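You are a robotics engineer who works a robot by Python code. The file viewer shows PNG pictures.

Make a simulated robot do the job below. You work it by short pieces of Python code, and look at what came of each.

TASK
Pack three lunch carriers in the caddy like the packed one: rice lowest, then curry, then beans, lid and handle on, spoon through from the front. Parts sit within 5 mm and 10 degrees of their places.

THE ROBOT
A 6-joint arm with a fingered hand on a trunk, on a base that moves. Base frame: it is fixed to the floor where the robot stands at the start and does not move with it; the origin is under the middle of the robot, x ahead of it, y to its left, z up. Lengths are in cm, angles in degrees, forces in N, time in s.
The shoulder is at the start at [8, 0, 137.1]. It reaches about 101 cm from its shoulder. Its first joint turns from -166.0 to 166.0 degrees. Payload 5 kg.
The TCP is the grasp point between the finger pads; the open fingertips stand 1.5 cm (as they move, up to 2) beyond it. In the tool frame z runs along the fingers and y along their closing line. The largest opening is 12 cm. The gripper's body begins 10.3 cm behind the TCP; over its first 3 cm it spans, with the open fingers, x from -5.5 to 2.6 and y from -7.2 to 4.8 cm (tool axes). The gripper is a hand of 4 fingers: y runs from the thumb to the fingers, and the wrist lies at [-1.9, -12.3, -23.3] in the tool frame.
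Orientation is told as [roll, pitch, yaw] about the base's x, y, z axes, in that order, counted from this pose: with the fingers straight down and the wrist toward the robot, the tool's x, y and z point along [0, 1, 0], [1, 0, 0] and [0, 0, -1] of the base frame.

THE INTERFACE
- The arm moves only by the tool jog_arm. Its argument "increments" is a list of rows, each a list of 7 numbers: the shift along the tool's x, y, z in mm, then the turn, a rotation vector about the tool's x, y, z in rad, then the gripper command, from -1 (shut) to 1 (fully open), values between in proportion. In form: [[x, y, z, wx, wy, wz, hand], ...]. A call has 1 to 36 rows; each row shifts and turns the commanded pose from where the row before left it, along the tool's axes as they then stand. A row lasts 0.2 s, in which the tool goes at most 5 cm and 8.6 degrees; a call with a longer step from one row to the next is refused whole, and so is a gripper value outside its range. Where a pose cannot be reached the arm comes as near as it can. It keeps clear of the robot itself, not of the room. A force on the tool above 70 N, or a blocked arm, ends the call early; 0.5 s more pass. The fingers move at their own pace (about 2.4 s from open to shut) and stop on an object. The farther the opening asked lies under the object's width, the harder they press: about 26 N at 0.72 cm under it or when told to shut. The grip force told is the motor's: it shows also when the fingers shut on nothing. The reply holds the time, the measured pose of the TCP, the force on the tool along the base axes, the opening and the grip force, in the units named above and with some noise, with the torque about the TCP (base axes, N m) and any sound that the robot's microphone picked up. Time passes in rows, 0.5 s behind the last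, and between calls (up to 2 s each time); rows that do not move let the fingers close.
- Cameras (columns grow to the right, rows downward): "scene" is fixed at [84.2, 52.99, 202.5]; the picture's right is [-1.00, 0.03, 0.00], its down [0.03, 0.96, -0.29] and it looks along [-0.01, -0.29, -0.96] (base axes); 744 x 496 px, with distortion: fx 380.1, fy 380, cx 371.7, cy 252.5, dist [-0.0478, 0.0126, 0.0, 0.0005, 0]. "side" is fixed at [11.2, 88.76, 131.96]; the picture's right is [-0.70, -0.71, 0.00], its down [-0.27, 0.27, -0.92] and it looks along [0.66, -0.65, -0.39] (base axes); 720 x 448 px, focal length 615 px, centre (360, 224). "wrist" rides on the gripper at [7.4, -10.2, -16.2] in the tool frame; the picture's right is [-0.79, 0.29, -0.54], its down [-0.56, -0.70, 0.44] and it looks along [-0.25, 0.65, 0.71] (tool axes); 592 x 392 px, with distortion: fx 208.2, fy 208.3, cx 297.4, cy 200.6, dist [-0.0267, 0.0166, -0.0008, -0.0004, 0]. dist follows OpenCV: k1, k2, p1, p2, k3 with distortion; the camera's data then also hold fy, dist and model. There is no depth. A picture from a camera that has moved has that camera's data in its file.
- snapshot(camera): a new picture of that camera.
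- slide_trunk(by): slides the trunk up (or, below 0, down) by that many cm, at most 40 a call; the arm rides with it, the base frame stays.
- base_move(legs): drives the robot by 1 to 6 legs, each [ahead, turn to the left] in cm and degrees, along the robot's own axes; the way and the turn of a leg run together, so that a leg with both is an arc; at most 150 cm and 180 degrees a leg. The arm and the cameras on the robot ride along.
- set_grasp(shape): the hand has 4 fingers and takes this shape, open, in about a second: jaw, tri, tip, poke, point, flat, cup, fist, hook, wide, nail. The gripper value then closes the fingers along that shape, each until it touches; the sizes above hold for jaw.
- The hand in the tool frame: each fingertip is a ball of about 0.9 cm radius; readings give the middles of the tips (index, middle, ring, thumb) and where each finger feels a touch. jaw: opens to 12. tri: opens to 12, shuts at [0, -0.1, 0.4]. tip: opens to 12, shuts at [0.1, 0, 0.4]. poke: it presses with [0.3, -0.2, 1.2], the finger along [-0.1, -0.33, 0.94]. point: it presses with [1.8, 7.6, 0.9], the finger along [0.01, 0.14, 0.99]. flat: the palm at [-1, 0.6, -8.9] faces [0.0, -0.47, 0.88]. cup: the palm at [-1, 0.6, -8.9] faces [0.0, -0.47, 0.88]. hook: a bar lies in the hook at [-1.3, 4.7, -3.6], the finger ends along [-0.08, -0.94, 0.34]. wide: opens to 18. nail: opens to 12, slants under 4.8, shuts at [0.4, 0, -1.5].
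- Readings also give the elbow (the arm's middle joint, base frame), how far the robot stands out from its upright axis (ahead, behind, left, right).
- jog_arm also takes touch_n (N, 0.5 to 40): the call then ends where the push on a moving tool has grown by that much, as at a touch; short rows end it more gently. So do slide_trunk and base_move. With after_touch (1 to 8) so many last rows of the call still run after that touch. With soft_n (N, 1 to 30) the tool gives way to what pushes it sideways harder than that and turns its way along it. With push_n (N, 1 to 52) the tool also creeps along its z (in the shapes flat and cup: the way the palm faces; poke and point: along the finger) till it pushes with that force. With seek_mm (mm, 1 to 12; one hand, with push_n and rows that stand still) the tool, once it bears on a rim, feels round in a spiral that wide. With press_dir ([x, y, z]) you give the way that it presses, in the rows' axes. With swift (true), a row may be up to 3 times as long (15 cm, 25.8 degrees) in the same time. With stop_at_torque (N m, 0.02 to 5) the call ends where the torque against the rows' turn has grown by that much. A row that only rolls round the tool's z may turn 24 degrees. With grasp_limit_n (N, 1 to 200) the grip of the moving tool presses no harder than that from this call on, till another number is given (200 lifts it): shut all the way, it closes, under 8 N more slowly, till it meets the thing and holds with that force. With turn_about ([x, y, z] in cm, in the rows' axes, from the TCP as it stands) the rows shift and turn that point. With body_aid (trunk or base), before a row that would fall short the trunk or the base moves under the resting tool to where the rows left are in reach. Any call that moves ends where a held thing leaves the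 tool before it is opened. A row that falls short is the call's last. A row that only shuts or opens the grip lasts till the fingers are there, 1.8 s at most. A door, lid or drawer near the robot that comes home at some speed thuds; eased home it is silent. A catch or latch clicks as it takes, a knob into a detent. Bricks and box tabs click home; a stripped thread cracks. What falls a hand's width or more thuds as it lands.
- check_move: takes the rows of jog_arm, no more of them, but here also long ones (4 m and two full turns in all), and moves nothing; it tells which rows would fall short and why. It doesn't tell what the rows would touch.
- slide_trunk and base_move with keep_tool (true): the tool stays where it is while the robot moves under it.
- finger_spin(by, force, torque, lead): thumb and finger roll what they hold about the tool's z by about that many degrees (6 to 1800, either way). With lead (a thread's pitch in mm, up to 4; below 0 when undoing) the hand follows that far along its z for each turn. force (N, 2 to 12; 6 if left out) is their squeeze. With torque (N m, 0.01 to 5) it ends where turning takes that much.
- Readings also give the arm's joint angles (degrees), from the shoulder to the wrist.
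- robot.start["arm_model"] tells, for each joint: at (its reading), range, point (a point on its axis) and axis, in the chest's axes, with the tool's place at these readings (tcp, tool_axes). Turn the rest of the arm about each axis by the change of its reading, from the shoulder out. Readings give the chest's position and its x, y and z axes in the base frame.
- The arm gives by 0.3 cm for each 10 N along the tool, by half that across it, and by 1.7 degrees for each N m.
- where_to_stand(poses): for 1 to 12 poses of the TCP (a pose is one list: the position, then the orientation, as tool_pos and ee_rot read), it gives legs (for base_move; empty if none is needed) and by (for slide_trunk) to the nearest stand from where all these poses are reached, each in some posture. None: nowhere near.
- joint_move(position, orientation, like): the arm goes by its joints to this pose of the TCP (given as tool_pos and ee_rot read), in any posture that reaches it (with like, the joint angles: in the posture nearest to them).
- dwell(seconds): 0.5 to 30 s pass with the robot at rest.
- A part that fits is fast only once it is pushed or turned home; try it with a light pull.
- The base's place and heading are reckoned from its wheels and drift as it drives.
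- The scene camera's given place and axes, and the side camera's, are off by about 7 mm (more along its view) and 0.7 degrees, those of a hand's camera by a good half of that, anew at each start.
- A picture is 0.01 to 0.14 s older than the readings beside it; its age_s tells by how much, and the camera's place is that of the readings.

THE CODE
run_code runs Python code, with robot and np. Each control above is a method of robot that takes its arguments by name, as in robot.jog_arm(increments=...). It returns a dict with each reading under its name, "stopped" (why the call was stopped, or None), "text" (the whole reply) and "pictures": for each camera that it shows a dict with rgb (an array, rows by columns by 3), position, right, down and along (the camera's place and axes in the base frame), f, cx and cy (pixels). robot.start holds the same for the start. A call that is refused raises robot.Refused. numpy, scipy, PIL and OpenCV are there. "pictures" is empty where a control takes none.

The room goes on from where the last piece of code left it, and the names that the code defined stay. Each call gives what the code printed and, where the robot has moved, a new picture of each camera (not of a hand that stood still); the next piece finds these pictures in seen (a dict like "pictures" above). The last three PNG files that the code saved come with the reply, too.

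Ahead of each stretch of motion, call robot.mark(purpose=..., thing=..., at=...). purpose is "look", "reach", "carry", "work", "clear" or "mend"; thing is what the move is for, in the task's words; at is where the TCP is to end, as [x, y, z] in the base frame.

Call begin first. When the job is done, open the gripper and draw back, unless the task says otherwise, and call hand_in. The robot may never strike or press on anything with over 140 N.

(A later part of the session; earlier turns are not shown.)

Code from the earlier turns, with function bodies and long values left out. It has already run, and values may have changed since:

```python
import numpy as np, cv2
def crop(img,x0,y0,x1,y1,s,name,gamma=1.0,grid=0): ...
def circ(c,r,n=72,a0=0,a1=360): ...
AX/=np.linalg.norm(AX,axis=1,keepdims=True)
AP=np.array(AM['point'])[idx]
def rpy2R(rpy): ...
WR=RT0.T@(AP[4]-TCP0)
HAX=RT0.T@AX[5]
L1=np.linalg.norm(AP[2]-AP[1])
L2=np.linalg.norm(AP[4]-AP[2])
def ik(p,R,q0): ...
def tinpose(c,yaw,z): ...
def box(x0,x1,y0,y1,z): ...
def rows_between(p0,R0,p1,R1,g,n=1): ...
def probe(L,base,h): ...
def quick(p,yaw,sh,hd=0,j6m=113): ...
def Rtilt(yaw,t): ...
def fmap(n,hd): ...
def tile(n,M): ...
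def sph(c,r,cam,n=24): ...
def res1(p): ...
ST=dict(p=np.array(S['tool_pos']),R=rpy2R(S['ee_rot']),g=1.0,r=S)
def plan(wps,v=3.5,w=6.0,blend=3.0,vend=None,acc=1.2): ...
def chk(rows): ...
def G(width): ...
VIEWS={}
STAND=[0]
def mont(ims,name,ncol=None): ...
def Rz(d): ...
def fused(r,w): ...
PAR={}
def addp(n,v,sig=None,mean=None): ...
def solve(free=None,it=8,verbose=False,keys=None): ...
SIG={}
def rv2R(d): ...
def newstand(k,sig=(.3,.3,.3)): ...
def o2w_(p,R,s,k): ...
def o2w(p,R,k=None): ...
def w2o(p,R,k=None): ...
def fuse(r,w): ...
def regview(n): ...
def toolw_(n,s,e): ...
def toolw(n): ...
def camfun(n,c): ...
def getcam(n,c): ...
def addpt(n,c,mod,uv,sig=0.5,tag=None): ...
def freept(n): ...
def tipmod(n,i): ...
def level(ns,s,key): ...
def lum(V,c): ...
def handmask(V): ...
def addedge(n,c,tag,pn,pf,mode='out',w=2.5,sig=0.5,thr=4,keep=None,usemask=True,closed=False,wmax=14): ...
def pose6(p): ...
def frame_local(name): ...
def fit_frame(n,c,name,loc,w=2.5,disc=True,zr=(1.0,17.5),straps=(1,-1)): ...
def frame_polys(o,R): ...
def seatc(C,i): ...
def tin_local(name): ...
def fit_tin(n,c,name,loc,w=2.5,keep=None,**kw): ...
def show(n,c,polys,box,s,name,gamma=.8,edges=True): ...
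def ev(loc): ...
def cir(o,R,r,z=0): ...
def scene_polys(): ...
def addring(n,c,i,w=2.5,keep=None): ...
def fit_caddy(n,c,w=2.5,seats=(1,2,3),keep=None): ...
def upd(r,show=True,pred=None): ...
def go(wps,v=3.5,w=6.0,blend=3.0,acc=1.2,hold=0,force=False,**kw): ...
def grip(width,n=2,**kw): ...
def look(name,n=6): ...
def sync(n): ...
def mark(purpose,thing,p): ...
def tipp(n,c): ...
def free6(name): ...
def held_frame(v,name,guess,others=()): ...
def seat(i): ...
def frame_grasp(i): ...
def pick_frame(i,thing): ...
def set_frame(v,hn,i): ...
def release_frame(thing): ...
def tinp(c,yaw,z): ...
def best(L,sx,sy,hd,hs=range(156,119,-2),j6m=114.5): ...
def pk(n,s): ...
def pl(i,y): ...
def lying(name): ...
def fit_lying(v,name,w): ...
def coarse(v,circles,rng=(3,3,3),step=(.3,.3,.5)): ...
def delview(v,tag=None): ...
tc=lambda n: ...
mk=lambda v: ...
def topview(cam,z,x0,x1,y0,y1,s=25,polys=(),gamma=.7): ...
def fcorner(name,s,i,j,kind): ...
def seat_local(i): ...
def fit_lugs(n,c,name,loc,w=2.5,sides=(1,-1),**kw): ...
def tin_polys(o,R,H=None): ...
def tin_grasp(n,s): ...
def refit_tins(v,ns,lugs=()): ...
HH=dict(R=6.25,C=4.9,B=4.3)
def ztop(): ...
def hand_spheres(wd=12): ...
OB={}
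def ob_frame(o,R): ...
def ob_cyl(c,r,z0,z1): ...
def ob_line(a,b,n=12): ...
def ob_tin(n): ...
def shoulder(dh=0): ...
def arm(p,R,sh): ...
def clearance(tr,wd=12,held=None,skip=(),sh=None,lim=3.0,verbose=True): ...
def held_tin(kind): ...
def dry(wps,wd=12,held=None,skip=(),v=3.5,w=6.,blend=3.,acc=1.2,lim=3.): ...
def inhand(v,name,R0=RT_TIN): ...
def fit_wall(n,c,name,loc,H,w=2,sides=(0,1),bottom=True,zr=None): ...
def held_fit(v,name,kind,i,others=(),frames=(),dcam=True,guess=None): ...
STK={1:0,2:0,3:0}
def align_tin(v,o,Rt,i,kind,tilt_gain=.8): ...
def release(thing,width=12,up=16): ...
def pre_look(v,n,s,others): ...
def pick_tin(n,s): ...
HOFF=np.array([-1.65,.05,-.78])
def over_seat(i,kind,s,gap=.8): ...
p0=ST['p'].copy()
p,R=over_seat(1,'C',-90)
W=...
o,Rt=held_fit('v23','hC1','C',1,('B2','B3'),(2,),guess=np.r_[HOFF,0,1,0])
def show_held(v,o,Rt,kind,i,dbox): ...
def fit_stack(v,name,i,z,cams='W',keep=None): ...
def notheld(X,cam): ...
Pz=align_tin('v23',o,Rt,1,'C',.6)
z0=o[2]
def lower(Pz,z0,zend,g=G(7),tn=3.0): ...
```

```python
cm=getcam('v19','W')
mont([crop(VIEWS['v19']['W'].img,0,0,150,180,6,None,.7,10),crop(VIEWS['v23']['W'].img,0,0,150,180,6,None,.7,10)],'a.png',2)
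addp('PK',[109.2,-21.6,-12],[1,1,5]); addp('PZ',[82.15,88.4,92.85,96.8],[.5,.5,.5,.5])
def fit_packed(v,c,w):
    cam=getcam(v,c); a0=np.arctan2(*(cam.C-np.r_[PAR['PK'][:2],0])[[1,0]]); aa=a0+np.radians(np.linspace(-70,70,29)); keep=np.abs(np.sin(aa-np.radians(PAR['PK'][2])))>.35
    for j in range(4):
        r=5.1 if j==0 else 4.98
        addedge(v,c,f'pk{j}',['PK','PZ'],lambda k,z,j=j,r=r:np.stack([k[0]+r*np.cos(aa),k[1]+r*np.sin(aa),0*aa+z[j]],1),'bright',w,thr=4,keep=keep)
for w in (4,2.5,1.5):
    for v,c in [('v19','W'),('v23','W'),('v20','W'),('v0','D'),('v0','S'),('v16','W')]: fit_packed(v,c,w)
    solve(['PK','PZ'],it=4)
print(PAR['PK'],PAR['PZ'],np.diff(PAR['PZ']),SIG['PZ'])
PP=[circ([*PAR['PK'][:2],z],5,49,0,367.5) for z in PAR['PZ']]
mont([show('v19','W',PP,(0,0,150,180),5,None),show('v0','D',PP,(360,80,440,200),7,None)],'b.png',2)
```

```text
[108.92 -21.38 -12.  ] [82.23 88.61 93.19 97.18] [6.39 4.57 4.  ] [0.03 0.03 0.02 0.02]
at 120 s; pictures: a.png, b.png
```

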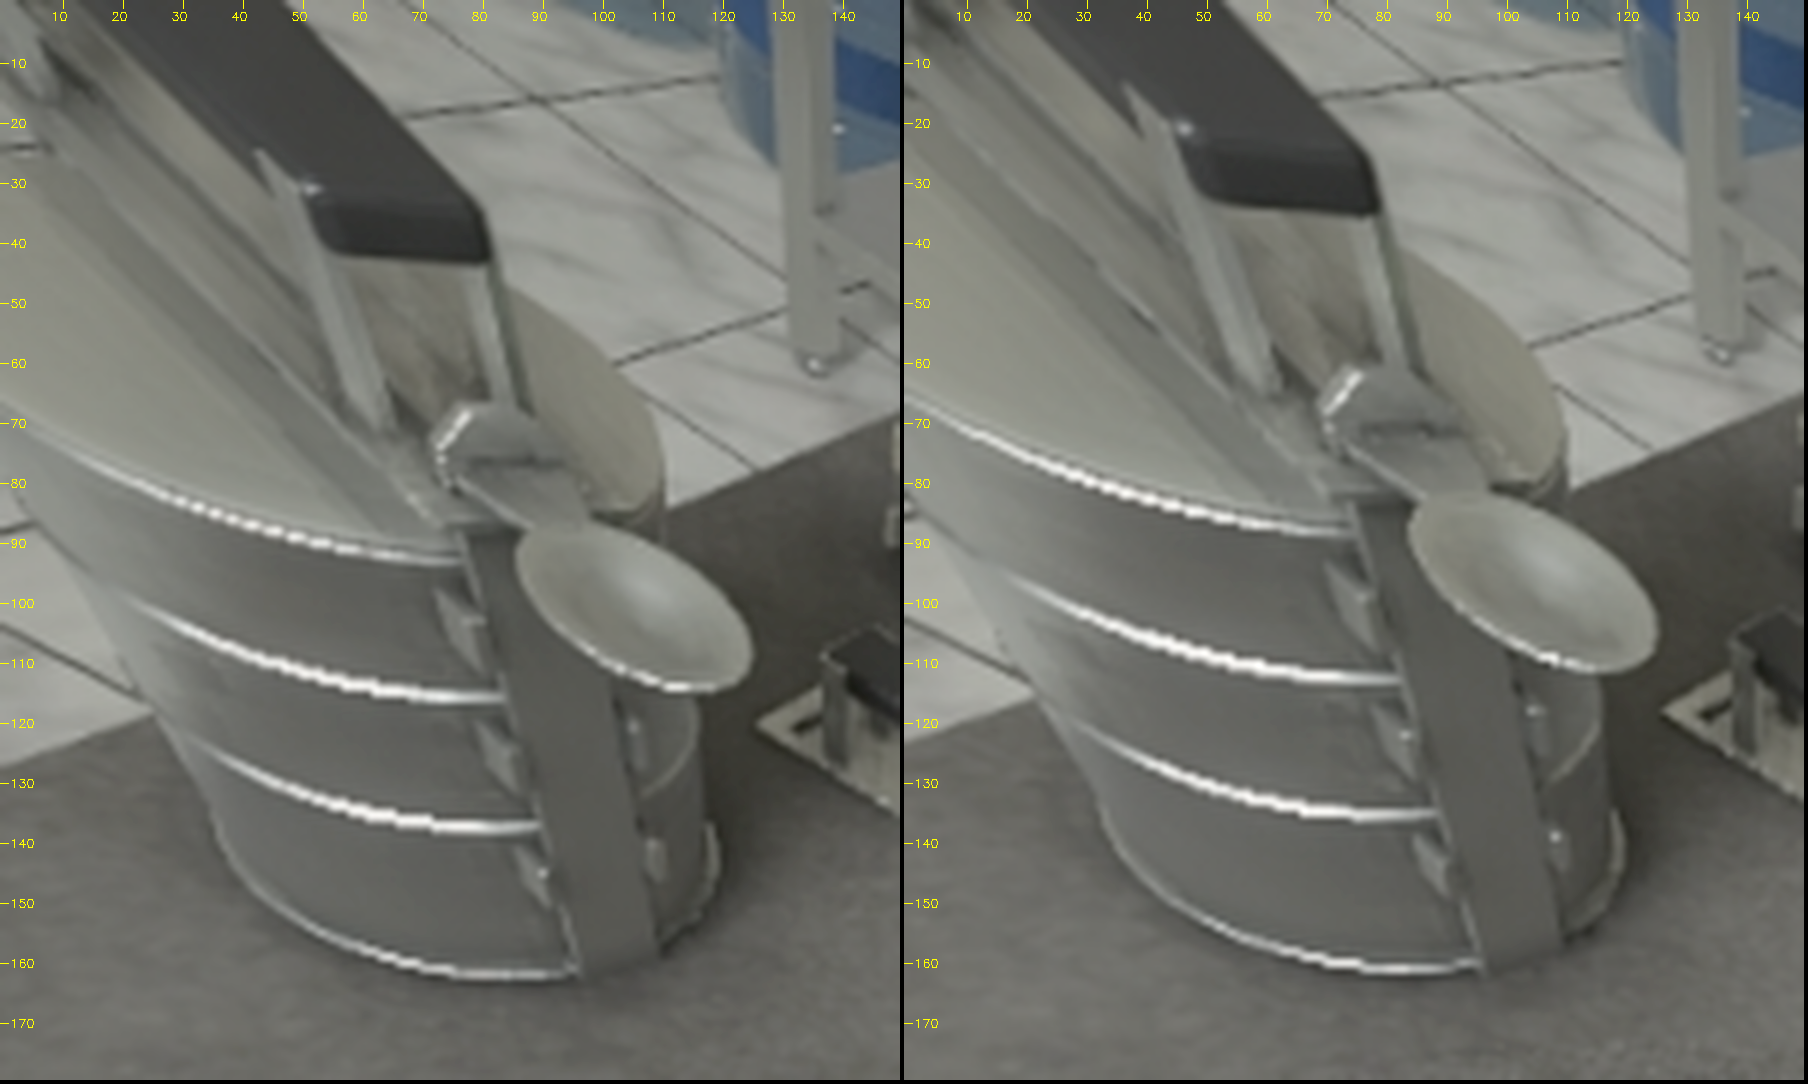

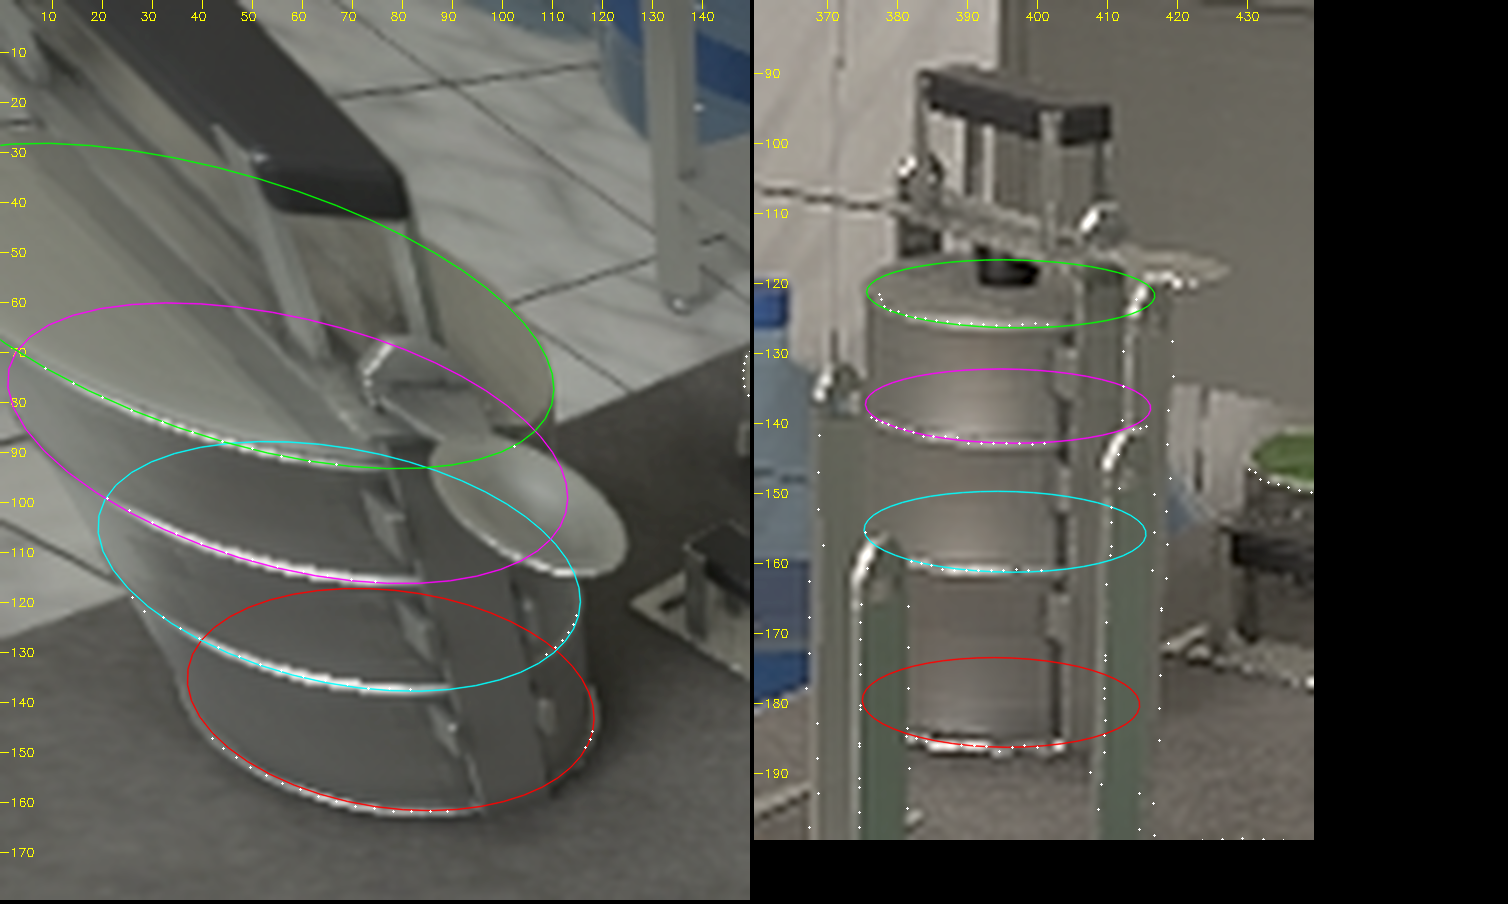

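```python
def settle_release(thing,dz=.15,up=12):
    R=ST['R']; d=R.T@[0,0,-dz*10]
    r=robot.jog_arm(increments=[[*map(float,d),0,0,0,ST['g']]]+[[0,0,0,0,0,0,ST['g']]]*2); upd(r)
    return release(thing,12,up)
ok=settle_release('curry tin')
look('v25'); 
def vis(X,cam): return cam.proj(X)[:,0]<300
fit_stack('v25','sC1',1,94.5,'WD',vis); print(PAR['sC1'][2]-PAR['sR1'][2])
mont([crop(VIEWS['v25']['D'].img,460,125,570,245,7,None,.7),crop(VIEWS['v25']['W'].img,200,150,370,330,5,None,.7)],'a.png',2)
OB['S1']=ob_cyl(PAR['G1'][:2],5.07,84,94.5); STK[1]=11.4
p,R=tin_grasp('B1',-90); p0=ST['p'].copy()
W=[(p0+[0,0,9],None,1),(p0+[0,0,13.5],None,1),([70,3,107],-68,1),([65,20,101],-56,1),(p+[0,0,8],R,1),(p+[0,0,4.5],R,1)]
_=dry(W+[(p,R,1)],12,lim=2)
```

```text
t 120.6 stop None p [ 72.62 -13.1   93.79] rpy [ -0.09   0.08 -86.29] F [-0.3, 0.3, -3.0] M [0.02, -0.04, 0.02] w 8.63 gf 25.7 q [91.6, -15.8, 0.0, 114.9, -33.9, -84.3, 66.3] h 155.83
    mean force: [-0.1, 0.27, -3.02] | touch: [[0.58, 4.86, 0.64], [-1.5, 5.31, 0.51], [-3.4, 4.81, 0.05], [-0.07, -4.44, 0.38]]
t 126.0 stop None p [ 72.64 -13.13  93.82] rpy [  0.12   0.07 -86.31] F [0.3, 0.5, 1.2] M [-0.01, -0.02, 0.02] w 11.41 gf 0.0 q [91.7, -15.9, 0.0, 115.0, -33.8, -83.8, 66.6] h 155.83
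    mean force: [0.06, 0.0, -0.05]
   tips [[0.84, 6.77, 0.45], [-1.47, 6.88, 0.51], [-3.52, 6.86, -0.03], [-0.03, -7.0, 0.19]]
   free True
sC1 [ 71.09 -13.47  94.48] [0.03 0.06 0.05] frame [ 71.13 -13.56   4.5 ]
4.5500266018459
rows 23 j6 max 117 (row 15) reach max 58.0 al min -17 | {('tip', 'S1'): (0.7, 0), ('fing', 'S1'): (1.0, 0), ('thumb', 'S1'): (1.5, 0), ('tip', 'B1'): (0.7, 22), ('fing', 'B1'): (0.6, 22), ('tip', 'walls'): (1.8, 22), ('thumb', 'B1'): (1.0, 22), ('fing', 'walls'): (1.6, 22)}
   would fall short: row 10, 11, 12, 13, 14, 15, 16, 17, 18, 19, 20, 21, 22, 23 (row 10: the arm would meet the robot's body; short by 0.3 cm and 0.0 degrees; another posture of the arm reaches the last pose; with body_aid the robot looks for a place from which the rows are in reach)
at 126 s; pictures: scene, wrist, side, a.png
```

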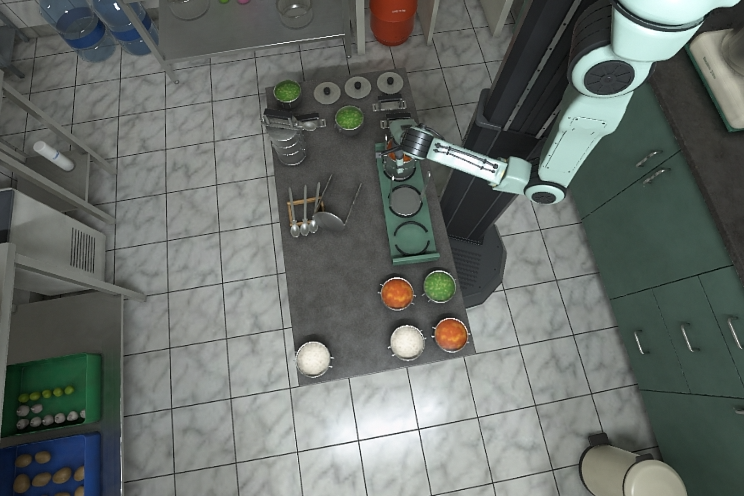

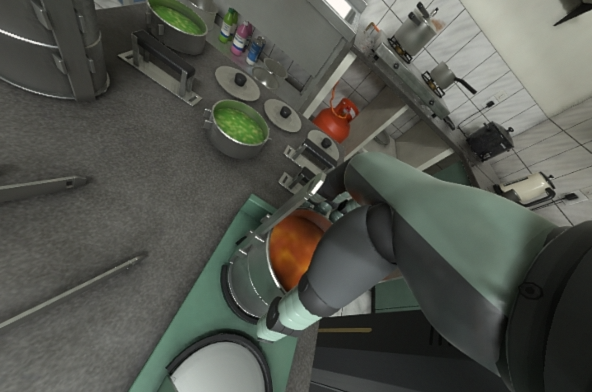

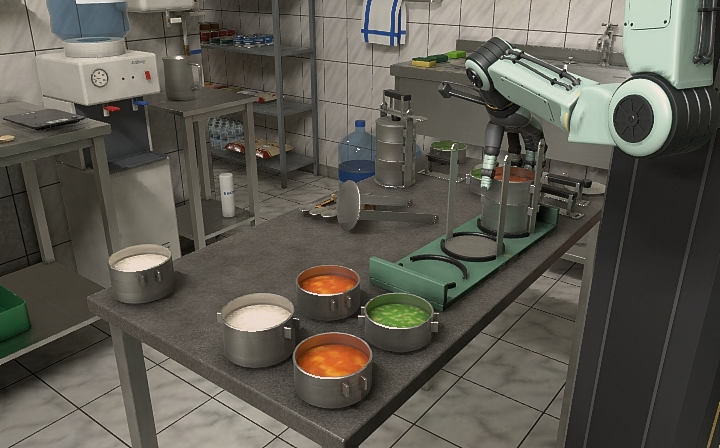

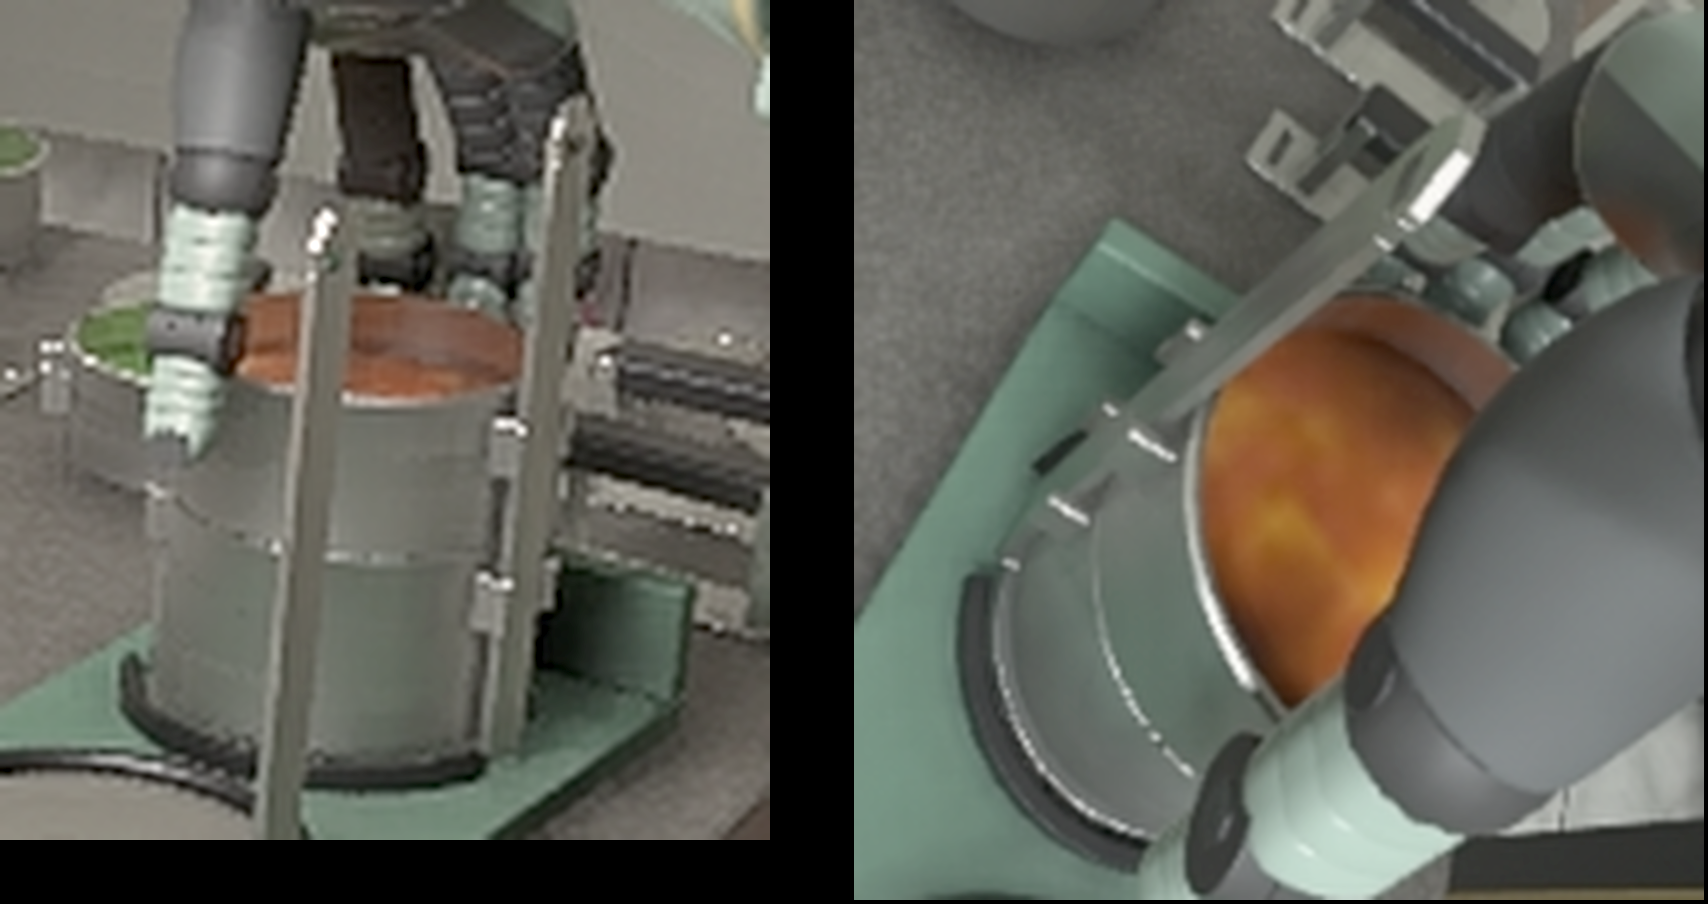

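```python
W=[(p0+[0,0,9],None,1),(p0+[0,0,13.5],None,1),([82,-3,107],-70,1),([78,18,100],-56,1),(p+[2,-1,8],R,1),(p+[0,0,4.5],R,1)]
_=dry(W+[(p,R,1)],12,lim=2)
# return path with the tin
sv=(ST['p'].copy(),ST['R'].copy()); ST['p'],ST['R']=p,R; p2,R2=over_seat(1,'B',-90)
W2=[(p+[0,0,7],None,None),([79,22,97],-54,None),([85,2,106],-68,None),([81,-10,109.3],-80,None),(p2+[0,0,1.5],R2,None),(p2,R2,None)]
rows2,tr2=plan(W2,3.0,6,3,acc=.5); clearance(tr2,9.4,held_tin('B'),skip=('B1',)); ST['p'],ST['R']=sv
rows1,_=plan(W+[(p,R,1)],14,25,3,acc=8); ST['p'],ST['R']=p,R; rows2,_=plan(W2,6,12,3,acc=3); ST['p'],ST['R']=sv
print(len(rows1),len(rows2),chk(rows1+rows2))
```

```text
rows 25 j6 max 111 (row 19) reach max 58.0 al min -10 | {('tip', 'S1'): (0.7, 0), ('fing', 'S1'): (1.0, 0), ('thumb', 'S1'): (1.5, 0), ('tip', 'B1'): (0.7, 24), ('fing', 'B1'): (0.6, 24), ('tip', 'walls'): (1.8, 24), ('thumb', 'B1'): (1.0, 24), ('fing', 'walls'): (1.6, 24)}
   would fall short: row 20 (row 20: joint 5 at its end (1 is at the shoulder); short by 3.5 cm and 0.0 degrees; another posture of the arm reaches the last pose; with body_aid the robot looks for a place from which the rows are in reach)
rows 31 j6 max 111 (row 5) reach max 57.7 al min -5 | {('held', 'C2'): (2.8, 0), ('tip', 'walls'): (2.9, 0), ('fing', 'walls'): (2.7, 0), ('tip', 'table'): (2.3, 0), ('held', 'table'): (0.3, 0), ('held', 'G2'): (2.9, 19), ('held', 'G1'): (0.9, 30)}
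8 15 would fall short: row 6, 10, 11 (row 6: joint 5 at its end (1 is at the shoulder); short by 4.1 cm and 0.0 degrees; another posture of the arm reaches the last pose; with body_aid the robot looks for a place from which the rows are in reach)
at 126 s; pictures: scene, wrist, side
```

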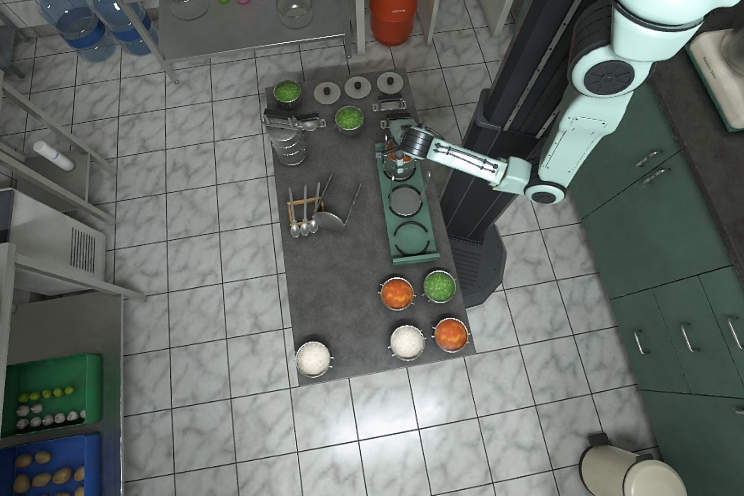

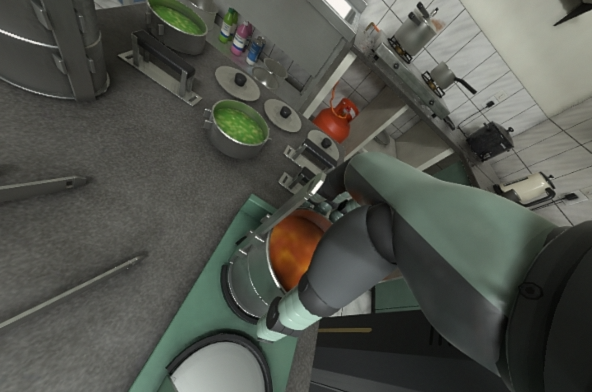

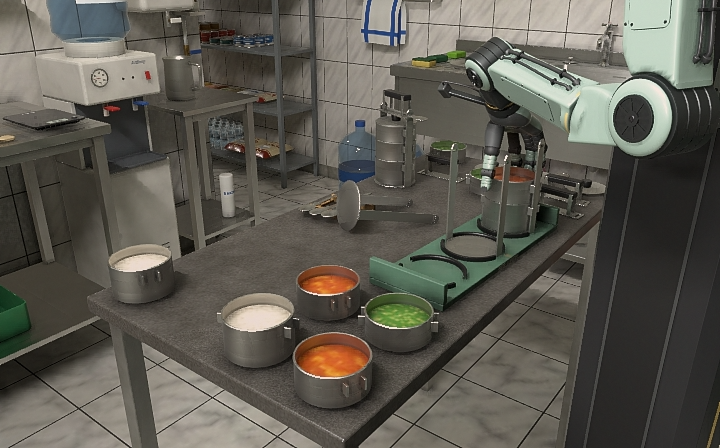

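```python
FO=np.arccos(AX[3]@(AP[4]-AP[2])/L2); print(np.degrees(FO))
def arm(p,R,sh):
    w=p+R@WR-sh; d=np.linalg.norm(w); r=np.hypot(w[0],w[1]); u=np.array([w[0]/r,w[1]/r,0]); dd=min(d,L1+L2-.01); Z=np.array([0,0,1.])
    al=np.arctan2(r,-w[2])-np.arccos((L1**2+dd*dd-L2**2)/(2*L1*dd)); e=L1*(np.sin(al)*u-np.cos(al)*Z); f=(w-e)/L2
    ph=np.arctan2(f[2],f@u)+FO; f=np.cos(ph)*u+np.sin(ph)*Z
    ax=np.cross(f,R@HAX); j6=np.degrees(np.arccos(np.clip(f@(R@HAX),-1,1))); return e+sh,w+sh,ax/np.linalg.norm(ax),j6,d,np.degrees(al),np.cross(u,Z)
def quick(p,R,sh,hd=0,j6m=113):
    sh=np.array(sh,float); e,w,ax,j6,d,al,ea=arm(np.array(p,float),R,sh); e=e-sh
    if d>L1+L2-.8 or d<24: return None
    c,s=np.cos(np.radians(hd)),np.sin(np.radians(hd)); ex=8+c*e[0]+s*e[1]; ey=-s*e[0]+c*e[1]; cl=np.hypot(max(ex+4,0,-20-ex),max(abs(ey)-12.5,0))
    if j6>j6m or cl<7.5: return None
    return j6,al,d,(e+sh)[2]
print(arm(*toolw('v19'),shoulder()[0])[3],VIEWS['v19']['r']['joint angles'])
W=[(p0+[0,0,9],None,1),(p0+[0,0,13.5],None,1),([82,-3,107],-68,1),([80,18,97],-52,1),(p+[4,-1,5.5],R,1),(p+[0,0,3.8],R,1)]
_=dry(W+[(p,R,1)],12,lim=2.2,blend=2.5)
sv=(ST['p'].copy(),ST['R'].copy()); ST['p'],ST['R']=p,R
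W2=[(p+[0,0,6.5],-50,None),(p+[5,-1,7.5],-46,None),([80,22,96],-46,None),([85,2,106],-66,None),([81,-10,109.3],-80,None),(p2+[0,0,1.5],R2,None),(p2,R2,None)]
rows2,tr2=plan(W2,3.0,6,2,acc=.5); clearance(tr2,9.4,held_tin('B'),skip=('B1',)); ST['p'],ST['R']=sv
def best(L,sx,sy,hd,hs=range(156,119,-2),j6m=114):
    for h in hs:
        o=[quick(p,R,(sx,sy,h-.2),hd,j6m) for p,R in L]
        if all(o) and max(a[2] for a in o)<73.5: return f'h{h} j6 {max(a[0] for a in o):.0f} d{max(a[2] for a in o):.0f} al{min(a[1] for a in o):.0f}'
def pl(i,y,zt=109.5): return [tinp(seat(i),y,z) for z in (89,99,zt)]
sh0,hd0=shoulder()
for back in (0,10,16,20,24,28,30,32,34,38):
    s=sh0[:2]-back*np.array([np.cos(np.radians(hd0)),np.sin(np.radians(hd0))])
    print(back,s,{n:best(L,*s,hd0) for n,L in dict(s2=pl(2,93.3),s2n=pl(2,-86.7),s3=pl(3,95),R2=pk('R2',90),R3=pk('R3',90),C2=pk('C2',90),C3=pk('C3',90),B2=pk('B2',-90),B3=pk('B3',-90)).items()})
for back in (-4,-6,-8,-10,-12):
    s=sh0[:2]-back*np.array([np.cos(np.radians(hd0)),np.sin(np.radians(hd0))])
    print(back,s,{n:best(L,*s,hd0) for n,L in dict(s2n=pl(2,-86.7),s3n=pl(3,-85),R2n=pk('R2',-90),R2=pk('R2',90),R3=pk('R3',90),C2=pk('C2',90),C2n=pk('C2',-90),C3=pk('C3',90),B2=pk('B2',-90)).items()})
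```

```text
6.491701831372965
106.14710493600202 [91.6, -10.2, 0.0, 136.9, -35.3, -106.5, 49.9]
rows 26 j6 max 113 (row 22) reach max 58.0 al min -10 | {('tip', 'S1'): (0.8, 0), ('fing', 'S1'): (1.0, 0), ('thumb', 'S1'): (1.5, 0), ('tip', 'B1'): (0.7, 25), ('fing', 'B1'): (0.6, 25), ('tip', 'walls'): (1.8, 25), ('fing', 'walls'): (1.6, 25), ('thumb', 'B1'): (1.0, 25), ('tip', 'table'): (2.0, 25)}
   every row is in reach
rows 31 j6 max 115 (row 4) reach max 57.7 al min -5 | {('held', 'C2'): (2.3, 5), ('tip', 'walls'): (2.9, 0), ('fing', 'walls'): (2.7, 0), ('tip', 'table'): (2.4, 0), ('held', 'table'): (0.3, 0), ('held', 'G2'): (3.0, 19), ('held', 'G1'): (0.9, 30)}
0 [44.44  7.71] {'s2': None, 's2n': None, 's3': None, 'R2': 'h156 j6 82 d63 al14', 'R3': 'h148 j6 66 d73 al44', 'C2': 'h156 j6 66 d55 al-6', 'C3': 'h140 j6 83 d42 al-6', 'B2': 'h122 j6 105 d49 al30', 'B3': None}
10 [41.47 -1.84] {'s2': None, 's2n': None, 's3': None, 'R2': 'h156 j6 74 d70 al28', 'R3': 'h132 j6 72 d73 al61', 'C2': 'h156 j6 61 d60 al4', 'C3': 'h156 j6 56 d60 al6', 'B2': 'h156 j6 56 d65 al14', 'B3': 'h128 j6 68 d73 al63'}
16 [39.69 -7.57] {'s2': None, 's2n': None, 's3': 'h156 j6 114 d54 al-3', 'R2': 'h154 j6 70 d73 al38', 'R3': None, 'C2': 'h156 j6 58 d63 al11', 'C3': 'h156 j6 54 d64 al15', 'B2': 'h156 j6 59 d64 al13', 'B3': 'h134 j6 62 d73 al58'}
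20 [ 38.5  -11.39] {'s2': None, 's2n': None, 's3': 'h156 j6 111 d55 al0', 'R2': 'h150 j6 71 d73 al44', 'R3': None, 'C2': 'h156 j6 56 d65 al16', 'C3': 'h156 j6 51 d67 al21', 'B2': 'h156 j6 61 d64 al13', 'B3': 'h136 j6 60 d73 al56'}
24 [ 37.32 -15.21] {'s2': None, 's2n': None, 's3': 'h156 j6 108 d57 al4', 'R2': 'h142 j6 76 d73 al51', 'R3': None, 'C2': 'h156 j6 53 d68 al22', 'C3': 'h156 j6 48 d70 al27', 'B2': 'h156 j6 63 d64 al14', 'B3': 'h138 j6 58 d73 al54'}
28 [ 36.13 -19.03] {'s2': None, 's2n': None, 's3': 'h156 j6 105 d59 al8', 'R2': 'h134 j6 80 d73 al59', 'R3': None, 'C2': 'h156 j6 50 d70 al28', 'C3': 'h156 j6 43 d73 al35', 'B2': 'h156 j6 65 d65 al15', 'B3': 'h138 j6 58 d73 al53'}
30 [ 35.54 -20.94] {'s2': 'h156 j6 113 d57 al4', 's2n': None, 's3': 'h156 j6 103 d60 al10', 'R2': 'h128 j6 82 d73 al65', 'R3': None, 'C2': 'h156 j6 48 d72 al32', 'C3': 'h154 j6 44 d73 al38', 'B2': 'h156 j6 66 d65 al15', 'B3': 'h138 j6 58 d73 al53'}
32 [ 34.94 -22.85] {'s2': 'h156 j6 111 d58 al5', 's2n': None, 's3': 'h156 j6 102 d61 al13', 'R2': None, 'R3': None, 'C2': 'h156 j6 45 d73 al35', 'C3': 'h150 j6 49 d73 al41', 'B2': 'h156 j6 67 d65 al16', 'B3': 'h138 j6 58 d73 al53'}
34 [ 34.35 -24.76] {'s2': 'h156 j6 110 d58 al7', 's2n': None, 's3': 'h156 j6 101 d62 al15', 'R2': None, 'R3': None, 'C2': 'h154 j6 46 d73 al38', 'C3': 'h148 j6 49 d73 al44', 'B2': 'h156 j6 68 d66 al17', 'B3': 'h138 j6 58 d73 al53'}
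38 [ 33.16 -28.58] {'s2': 'h156 j6 107 d60 al10', 's2n': None, 's3': 'h156 j6 97 d65 al20', 'R2': None, 'R3': None, 'C2': 'h148 j6 51 d73 al44', 'C3': 'h140 j6 56 d73 al52', 'B2': 'h156 j6 70 d67 al20', 'B3': 'h138 j6 57 d73 al53'}
-4 [45.63 11.53] {'s2n': None, 's3n': None, 'R2n': 'h156 j6 111 d68 al25', 'R2': 'h156 j6 85 d61 al10', 'R3': 'h152 j6 64 d73 al40', 'C2': 'h156 j6 68 d54 al-10', 'C2n': None, 'C3': 'h132 j6 99 d33 al-6', 'B2': 'h120 j6 105 d50 al34'}
-6 [46.22 13.44] {'s2n': None, 's3n': None, 'R2n': 'h156 j6 112 d67 al22', 'R2': 'h156 j6 87 d60 al7', 'R3': 'h154 j6 64 d73 al38', 'C2': 'h156 j6 70 d53 al-12', 'C2n': None, 'C3': 'h128 j6 108 d29 al-5', 'B2': 'h120 j6 104 d51 al35'}
-8 [46.82 15.35] {'s2n': 'h156 j6 112 d49 al-17', 's3n': None, 'R2n': 'h156 j6 113 d65 al19', 'R2': 'h156 j6 88 d59 al5', 'R3': 'h156 j6 63 d73 al36', 'C2': 'h156 j6 72 d53 al-13', 'C2n': None, 'C3': 'h126 j6 113 d26 al-5', 'B2': 'h120 j6 103 d52 al36'}
-10 [47.41 17.26] {'s2n': 'h156 j6 110 d49 al-17', 's3n': None, 'R2n': 'h156 j6 114 d64 al16', 'R2': 'h156 j6 89 d58 al3', 'R3': 'h156 j6 65 d72 al33', 'C2': 'h156 j6 74 d52 al-14', 'C2n': None, 'C3': None, 'B2': 'h120 j6 102 d53 al37'}
-12 [48.   19.17] {'s2n': 'h156 j6 107 d49 al-17', 's3n': None, 'R2n': None, 'R2': 'h156 j6 91 d57 al1', 'R3': 'h156 j6 67 d71 al31', 'C2': 'h156 j6 76 d52 al-15', 'C2n': None, 'C3': None, 'B2': 'h122 j6 98 d54 al37'}
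at 126 s; pictures: scene, wrist, side
```

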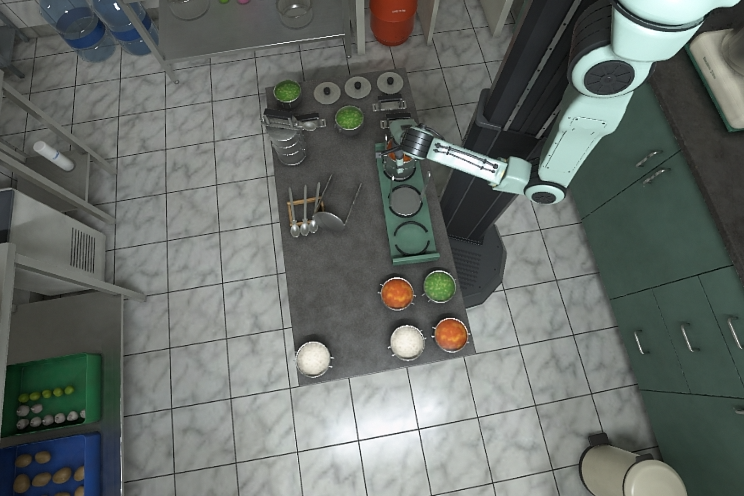

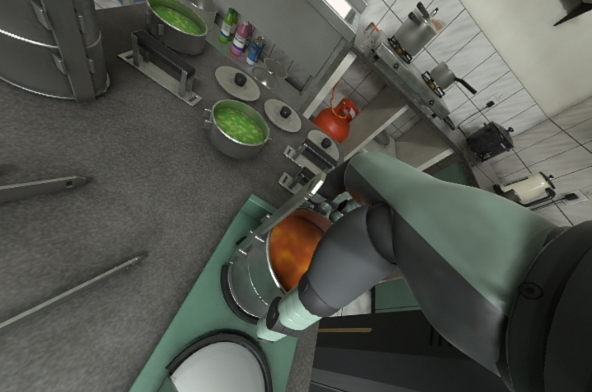

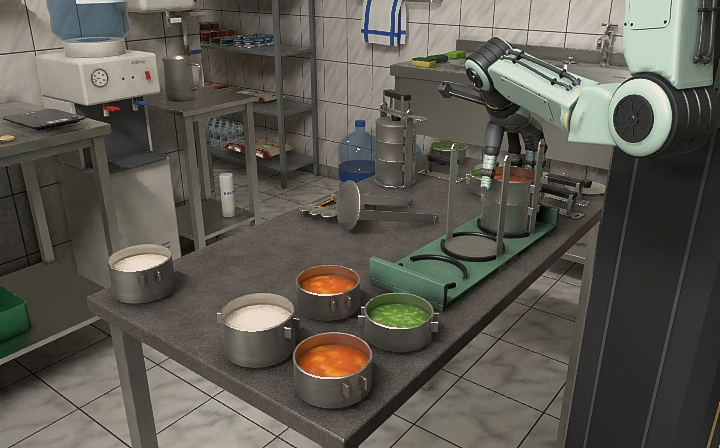

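```python
mark('reach','beans tin',p)
go(W,v=3.5,blend=2.5)
pre_look('v26','B1',-90,('C2',))
```

```text
t 131.4 stop None p [62.31 31.3  89.18] rpy [  0.11  -0.12 -53.83] F [0.3, 0.1, 0.1] M [0.0, 0.02, -0.02] w 11.42 gf 0.0 q [-2.1, -6.3, 0.0, 98.7, -31.3, -114.0, 121.3] h 155.82
B1 [61.51 30.27 36.27] n [ 0.01  0.01 -0.01  0.01  0.01  0.01] st [0.07 0.2  1.63] at [62.21 31.3  89.22] goal [62.42 31.31 85.33]
at 131 s; pictures: scene, wrist, side, a.png
```

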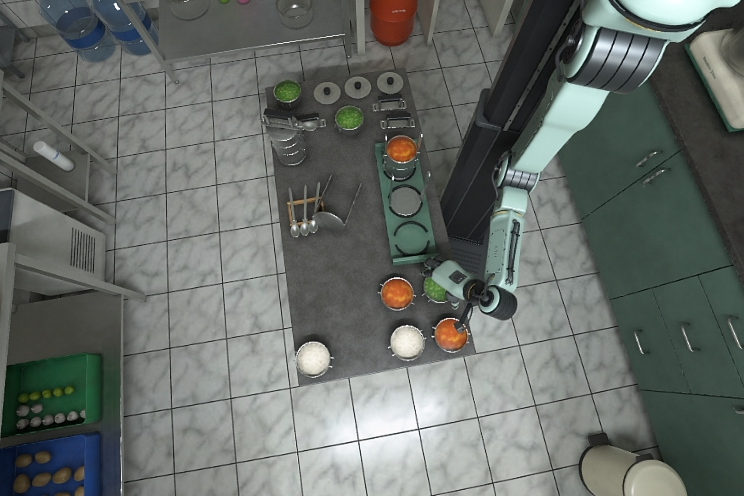

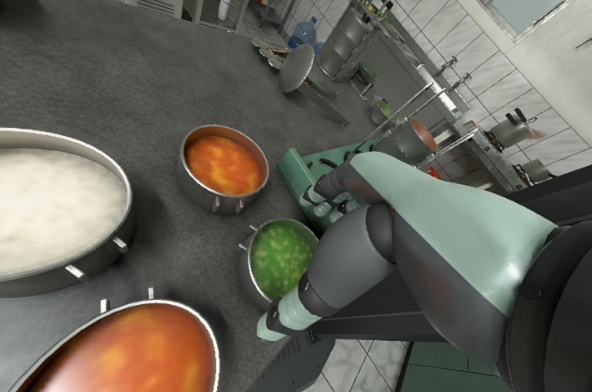

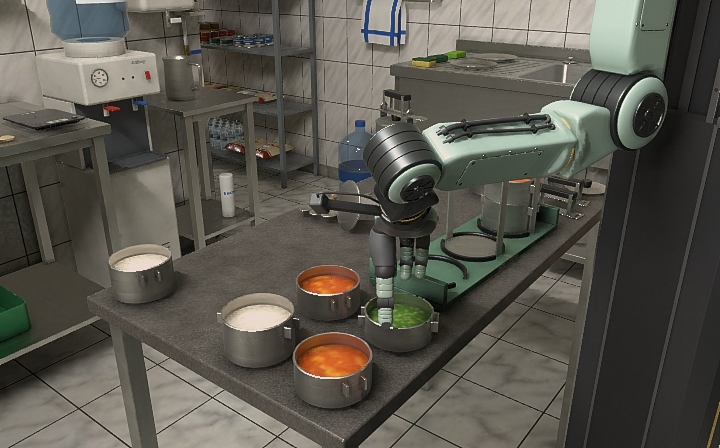

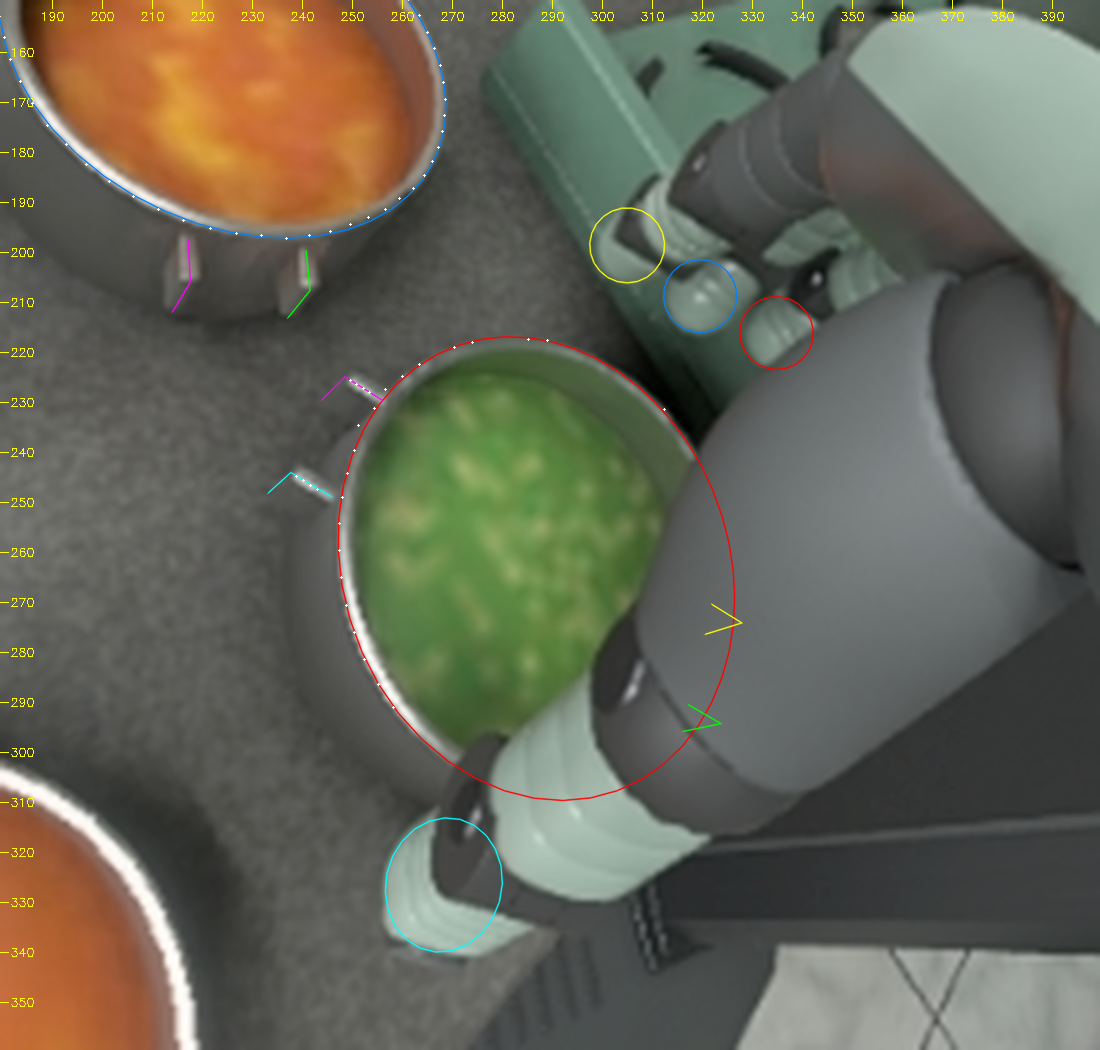

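```python
pick_tin('B1',-90)
p0=ST['p'].copy(); p,R=over_seat(1,'B',-90); c0=p0+ST['R']@HOFF
def tp(c,yaw): R=rpy2R([0,0,yaw]); return np.array(c,float)-R@HOFF,R,None
W=[tp(c0+[0,0,2],-52),tp(c0+[0,0,6.3],-39),tp(c0+[6,-1,7.8],-34),tp([80,22,97],-40),tp([85,2,107],-64),tp([80,-10,110],-80),(p+[0,0,1.5],R,None),(p,R,None)]
dry(W,9.4,held_tin('B'),v=3.2,acc=.5,blend=2)
mark('carry','beans tin',[p[0],p[1],97.6])
go(W,v=3.2,acc=.5,blend=2,hold=2)
look('v27')
o,Rt=held_fit('v27','hB1','B',1,('B2','B3'),(2,),guess=np.r_[-1.5,.15,-.8,0,0,0])
show_held('v27',o,Rt,'B',1,(470,80,570,170))
```

```text
t 133.4 stop None p [62.41 31.29 85.38] rpy [ -0.13   0.11 -53.81] F [-0.5, -0.9, -0.8] M [0.02, 0.02, 0.02] w 11.42 gf 0.1 q [-1.3, -5.5, 0.0, 91.6, -29.7, -108.4, 123.9] h 155.82
t 134.9 stop None p [62.43 31.28 85.41] rpy [ -0.13   0.17 -53.84] F [0.5, -1.1, 0.7] M [0.05, 0.0, 0.01] w 9.02 gf 25.5 q [-1.3, -5.5, 0.0, 91.7, -29.8, -108.3, 123.9] h 155.82
    mean force: [-0.01, -0.15, 0.01] | touch: [[0.63, 4.91, 0.71], [-1.34, 5.26, 0.37], [-3.33, 4.66, -0.02], [-0.06, -4.6, 0.57]]
   tips [[0.78, 5.42, 0.48], [-1.51, 5.88, 0.4], [-3.64, 5.22, -0.07], [0.14, -5.2, 0.39]]
rows 32 j6 max 111 (row 4) reach max 57.6 al min -5 | {('held', 'C2'): (2.5, 6), ('tip', 'walls'): (2.9, 0), ('fing', 'walls'): (2.7, 0), ('tip', 'table'): (2.4, 0), ('held', 'table'): (0.4, 0), ('held', 'G1'): (0.9, 31)}
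   every row is in reach
t 141.9 stop None p [ 72.87 -13.38 106.88] rpy [ -0.11  -0.03 -85.36] F [0.0, -0.3, -2.5] M [0.02, -0.05, -0.03] w 8.89 gf 26.0 q [92.1, -10.5, 0.0, 133.0, -34.3, -102.9, 51.9] h 155.82
    mean force: [0.04, 0.21, -1.57] | touch: [[0.58, 4.77, 0.65], [-1.31, 5.14, 0.45], [-3.46, 4.68, 0.03], [-0.21, -4.6, 0.4]]
in hand [-1.37  0.15 -0.77 -0.05 -1.65 -0.88] [0.02 0.04 0.05 0.45 0.35 0.44] n [ 0.08 -0.1  -0.09 -0.07 -0.05  0.14] st2 [0.07 0.2  1.63]
rim [ 71.71 -13.74 107.47] tilt/yaw [-0.16  1.83  5.81] bottom [ 71.57 -13.76 103.17] frame [ 71.14 -13.57   4.46]
at 142 s; pictures: scene, wrist, side, a.png, b.png
```

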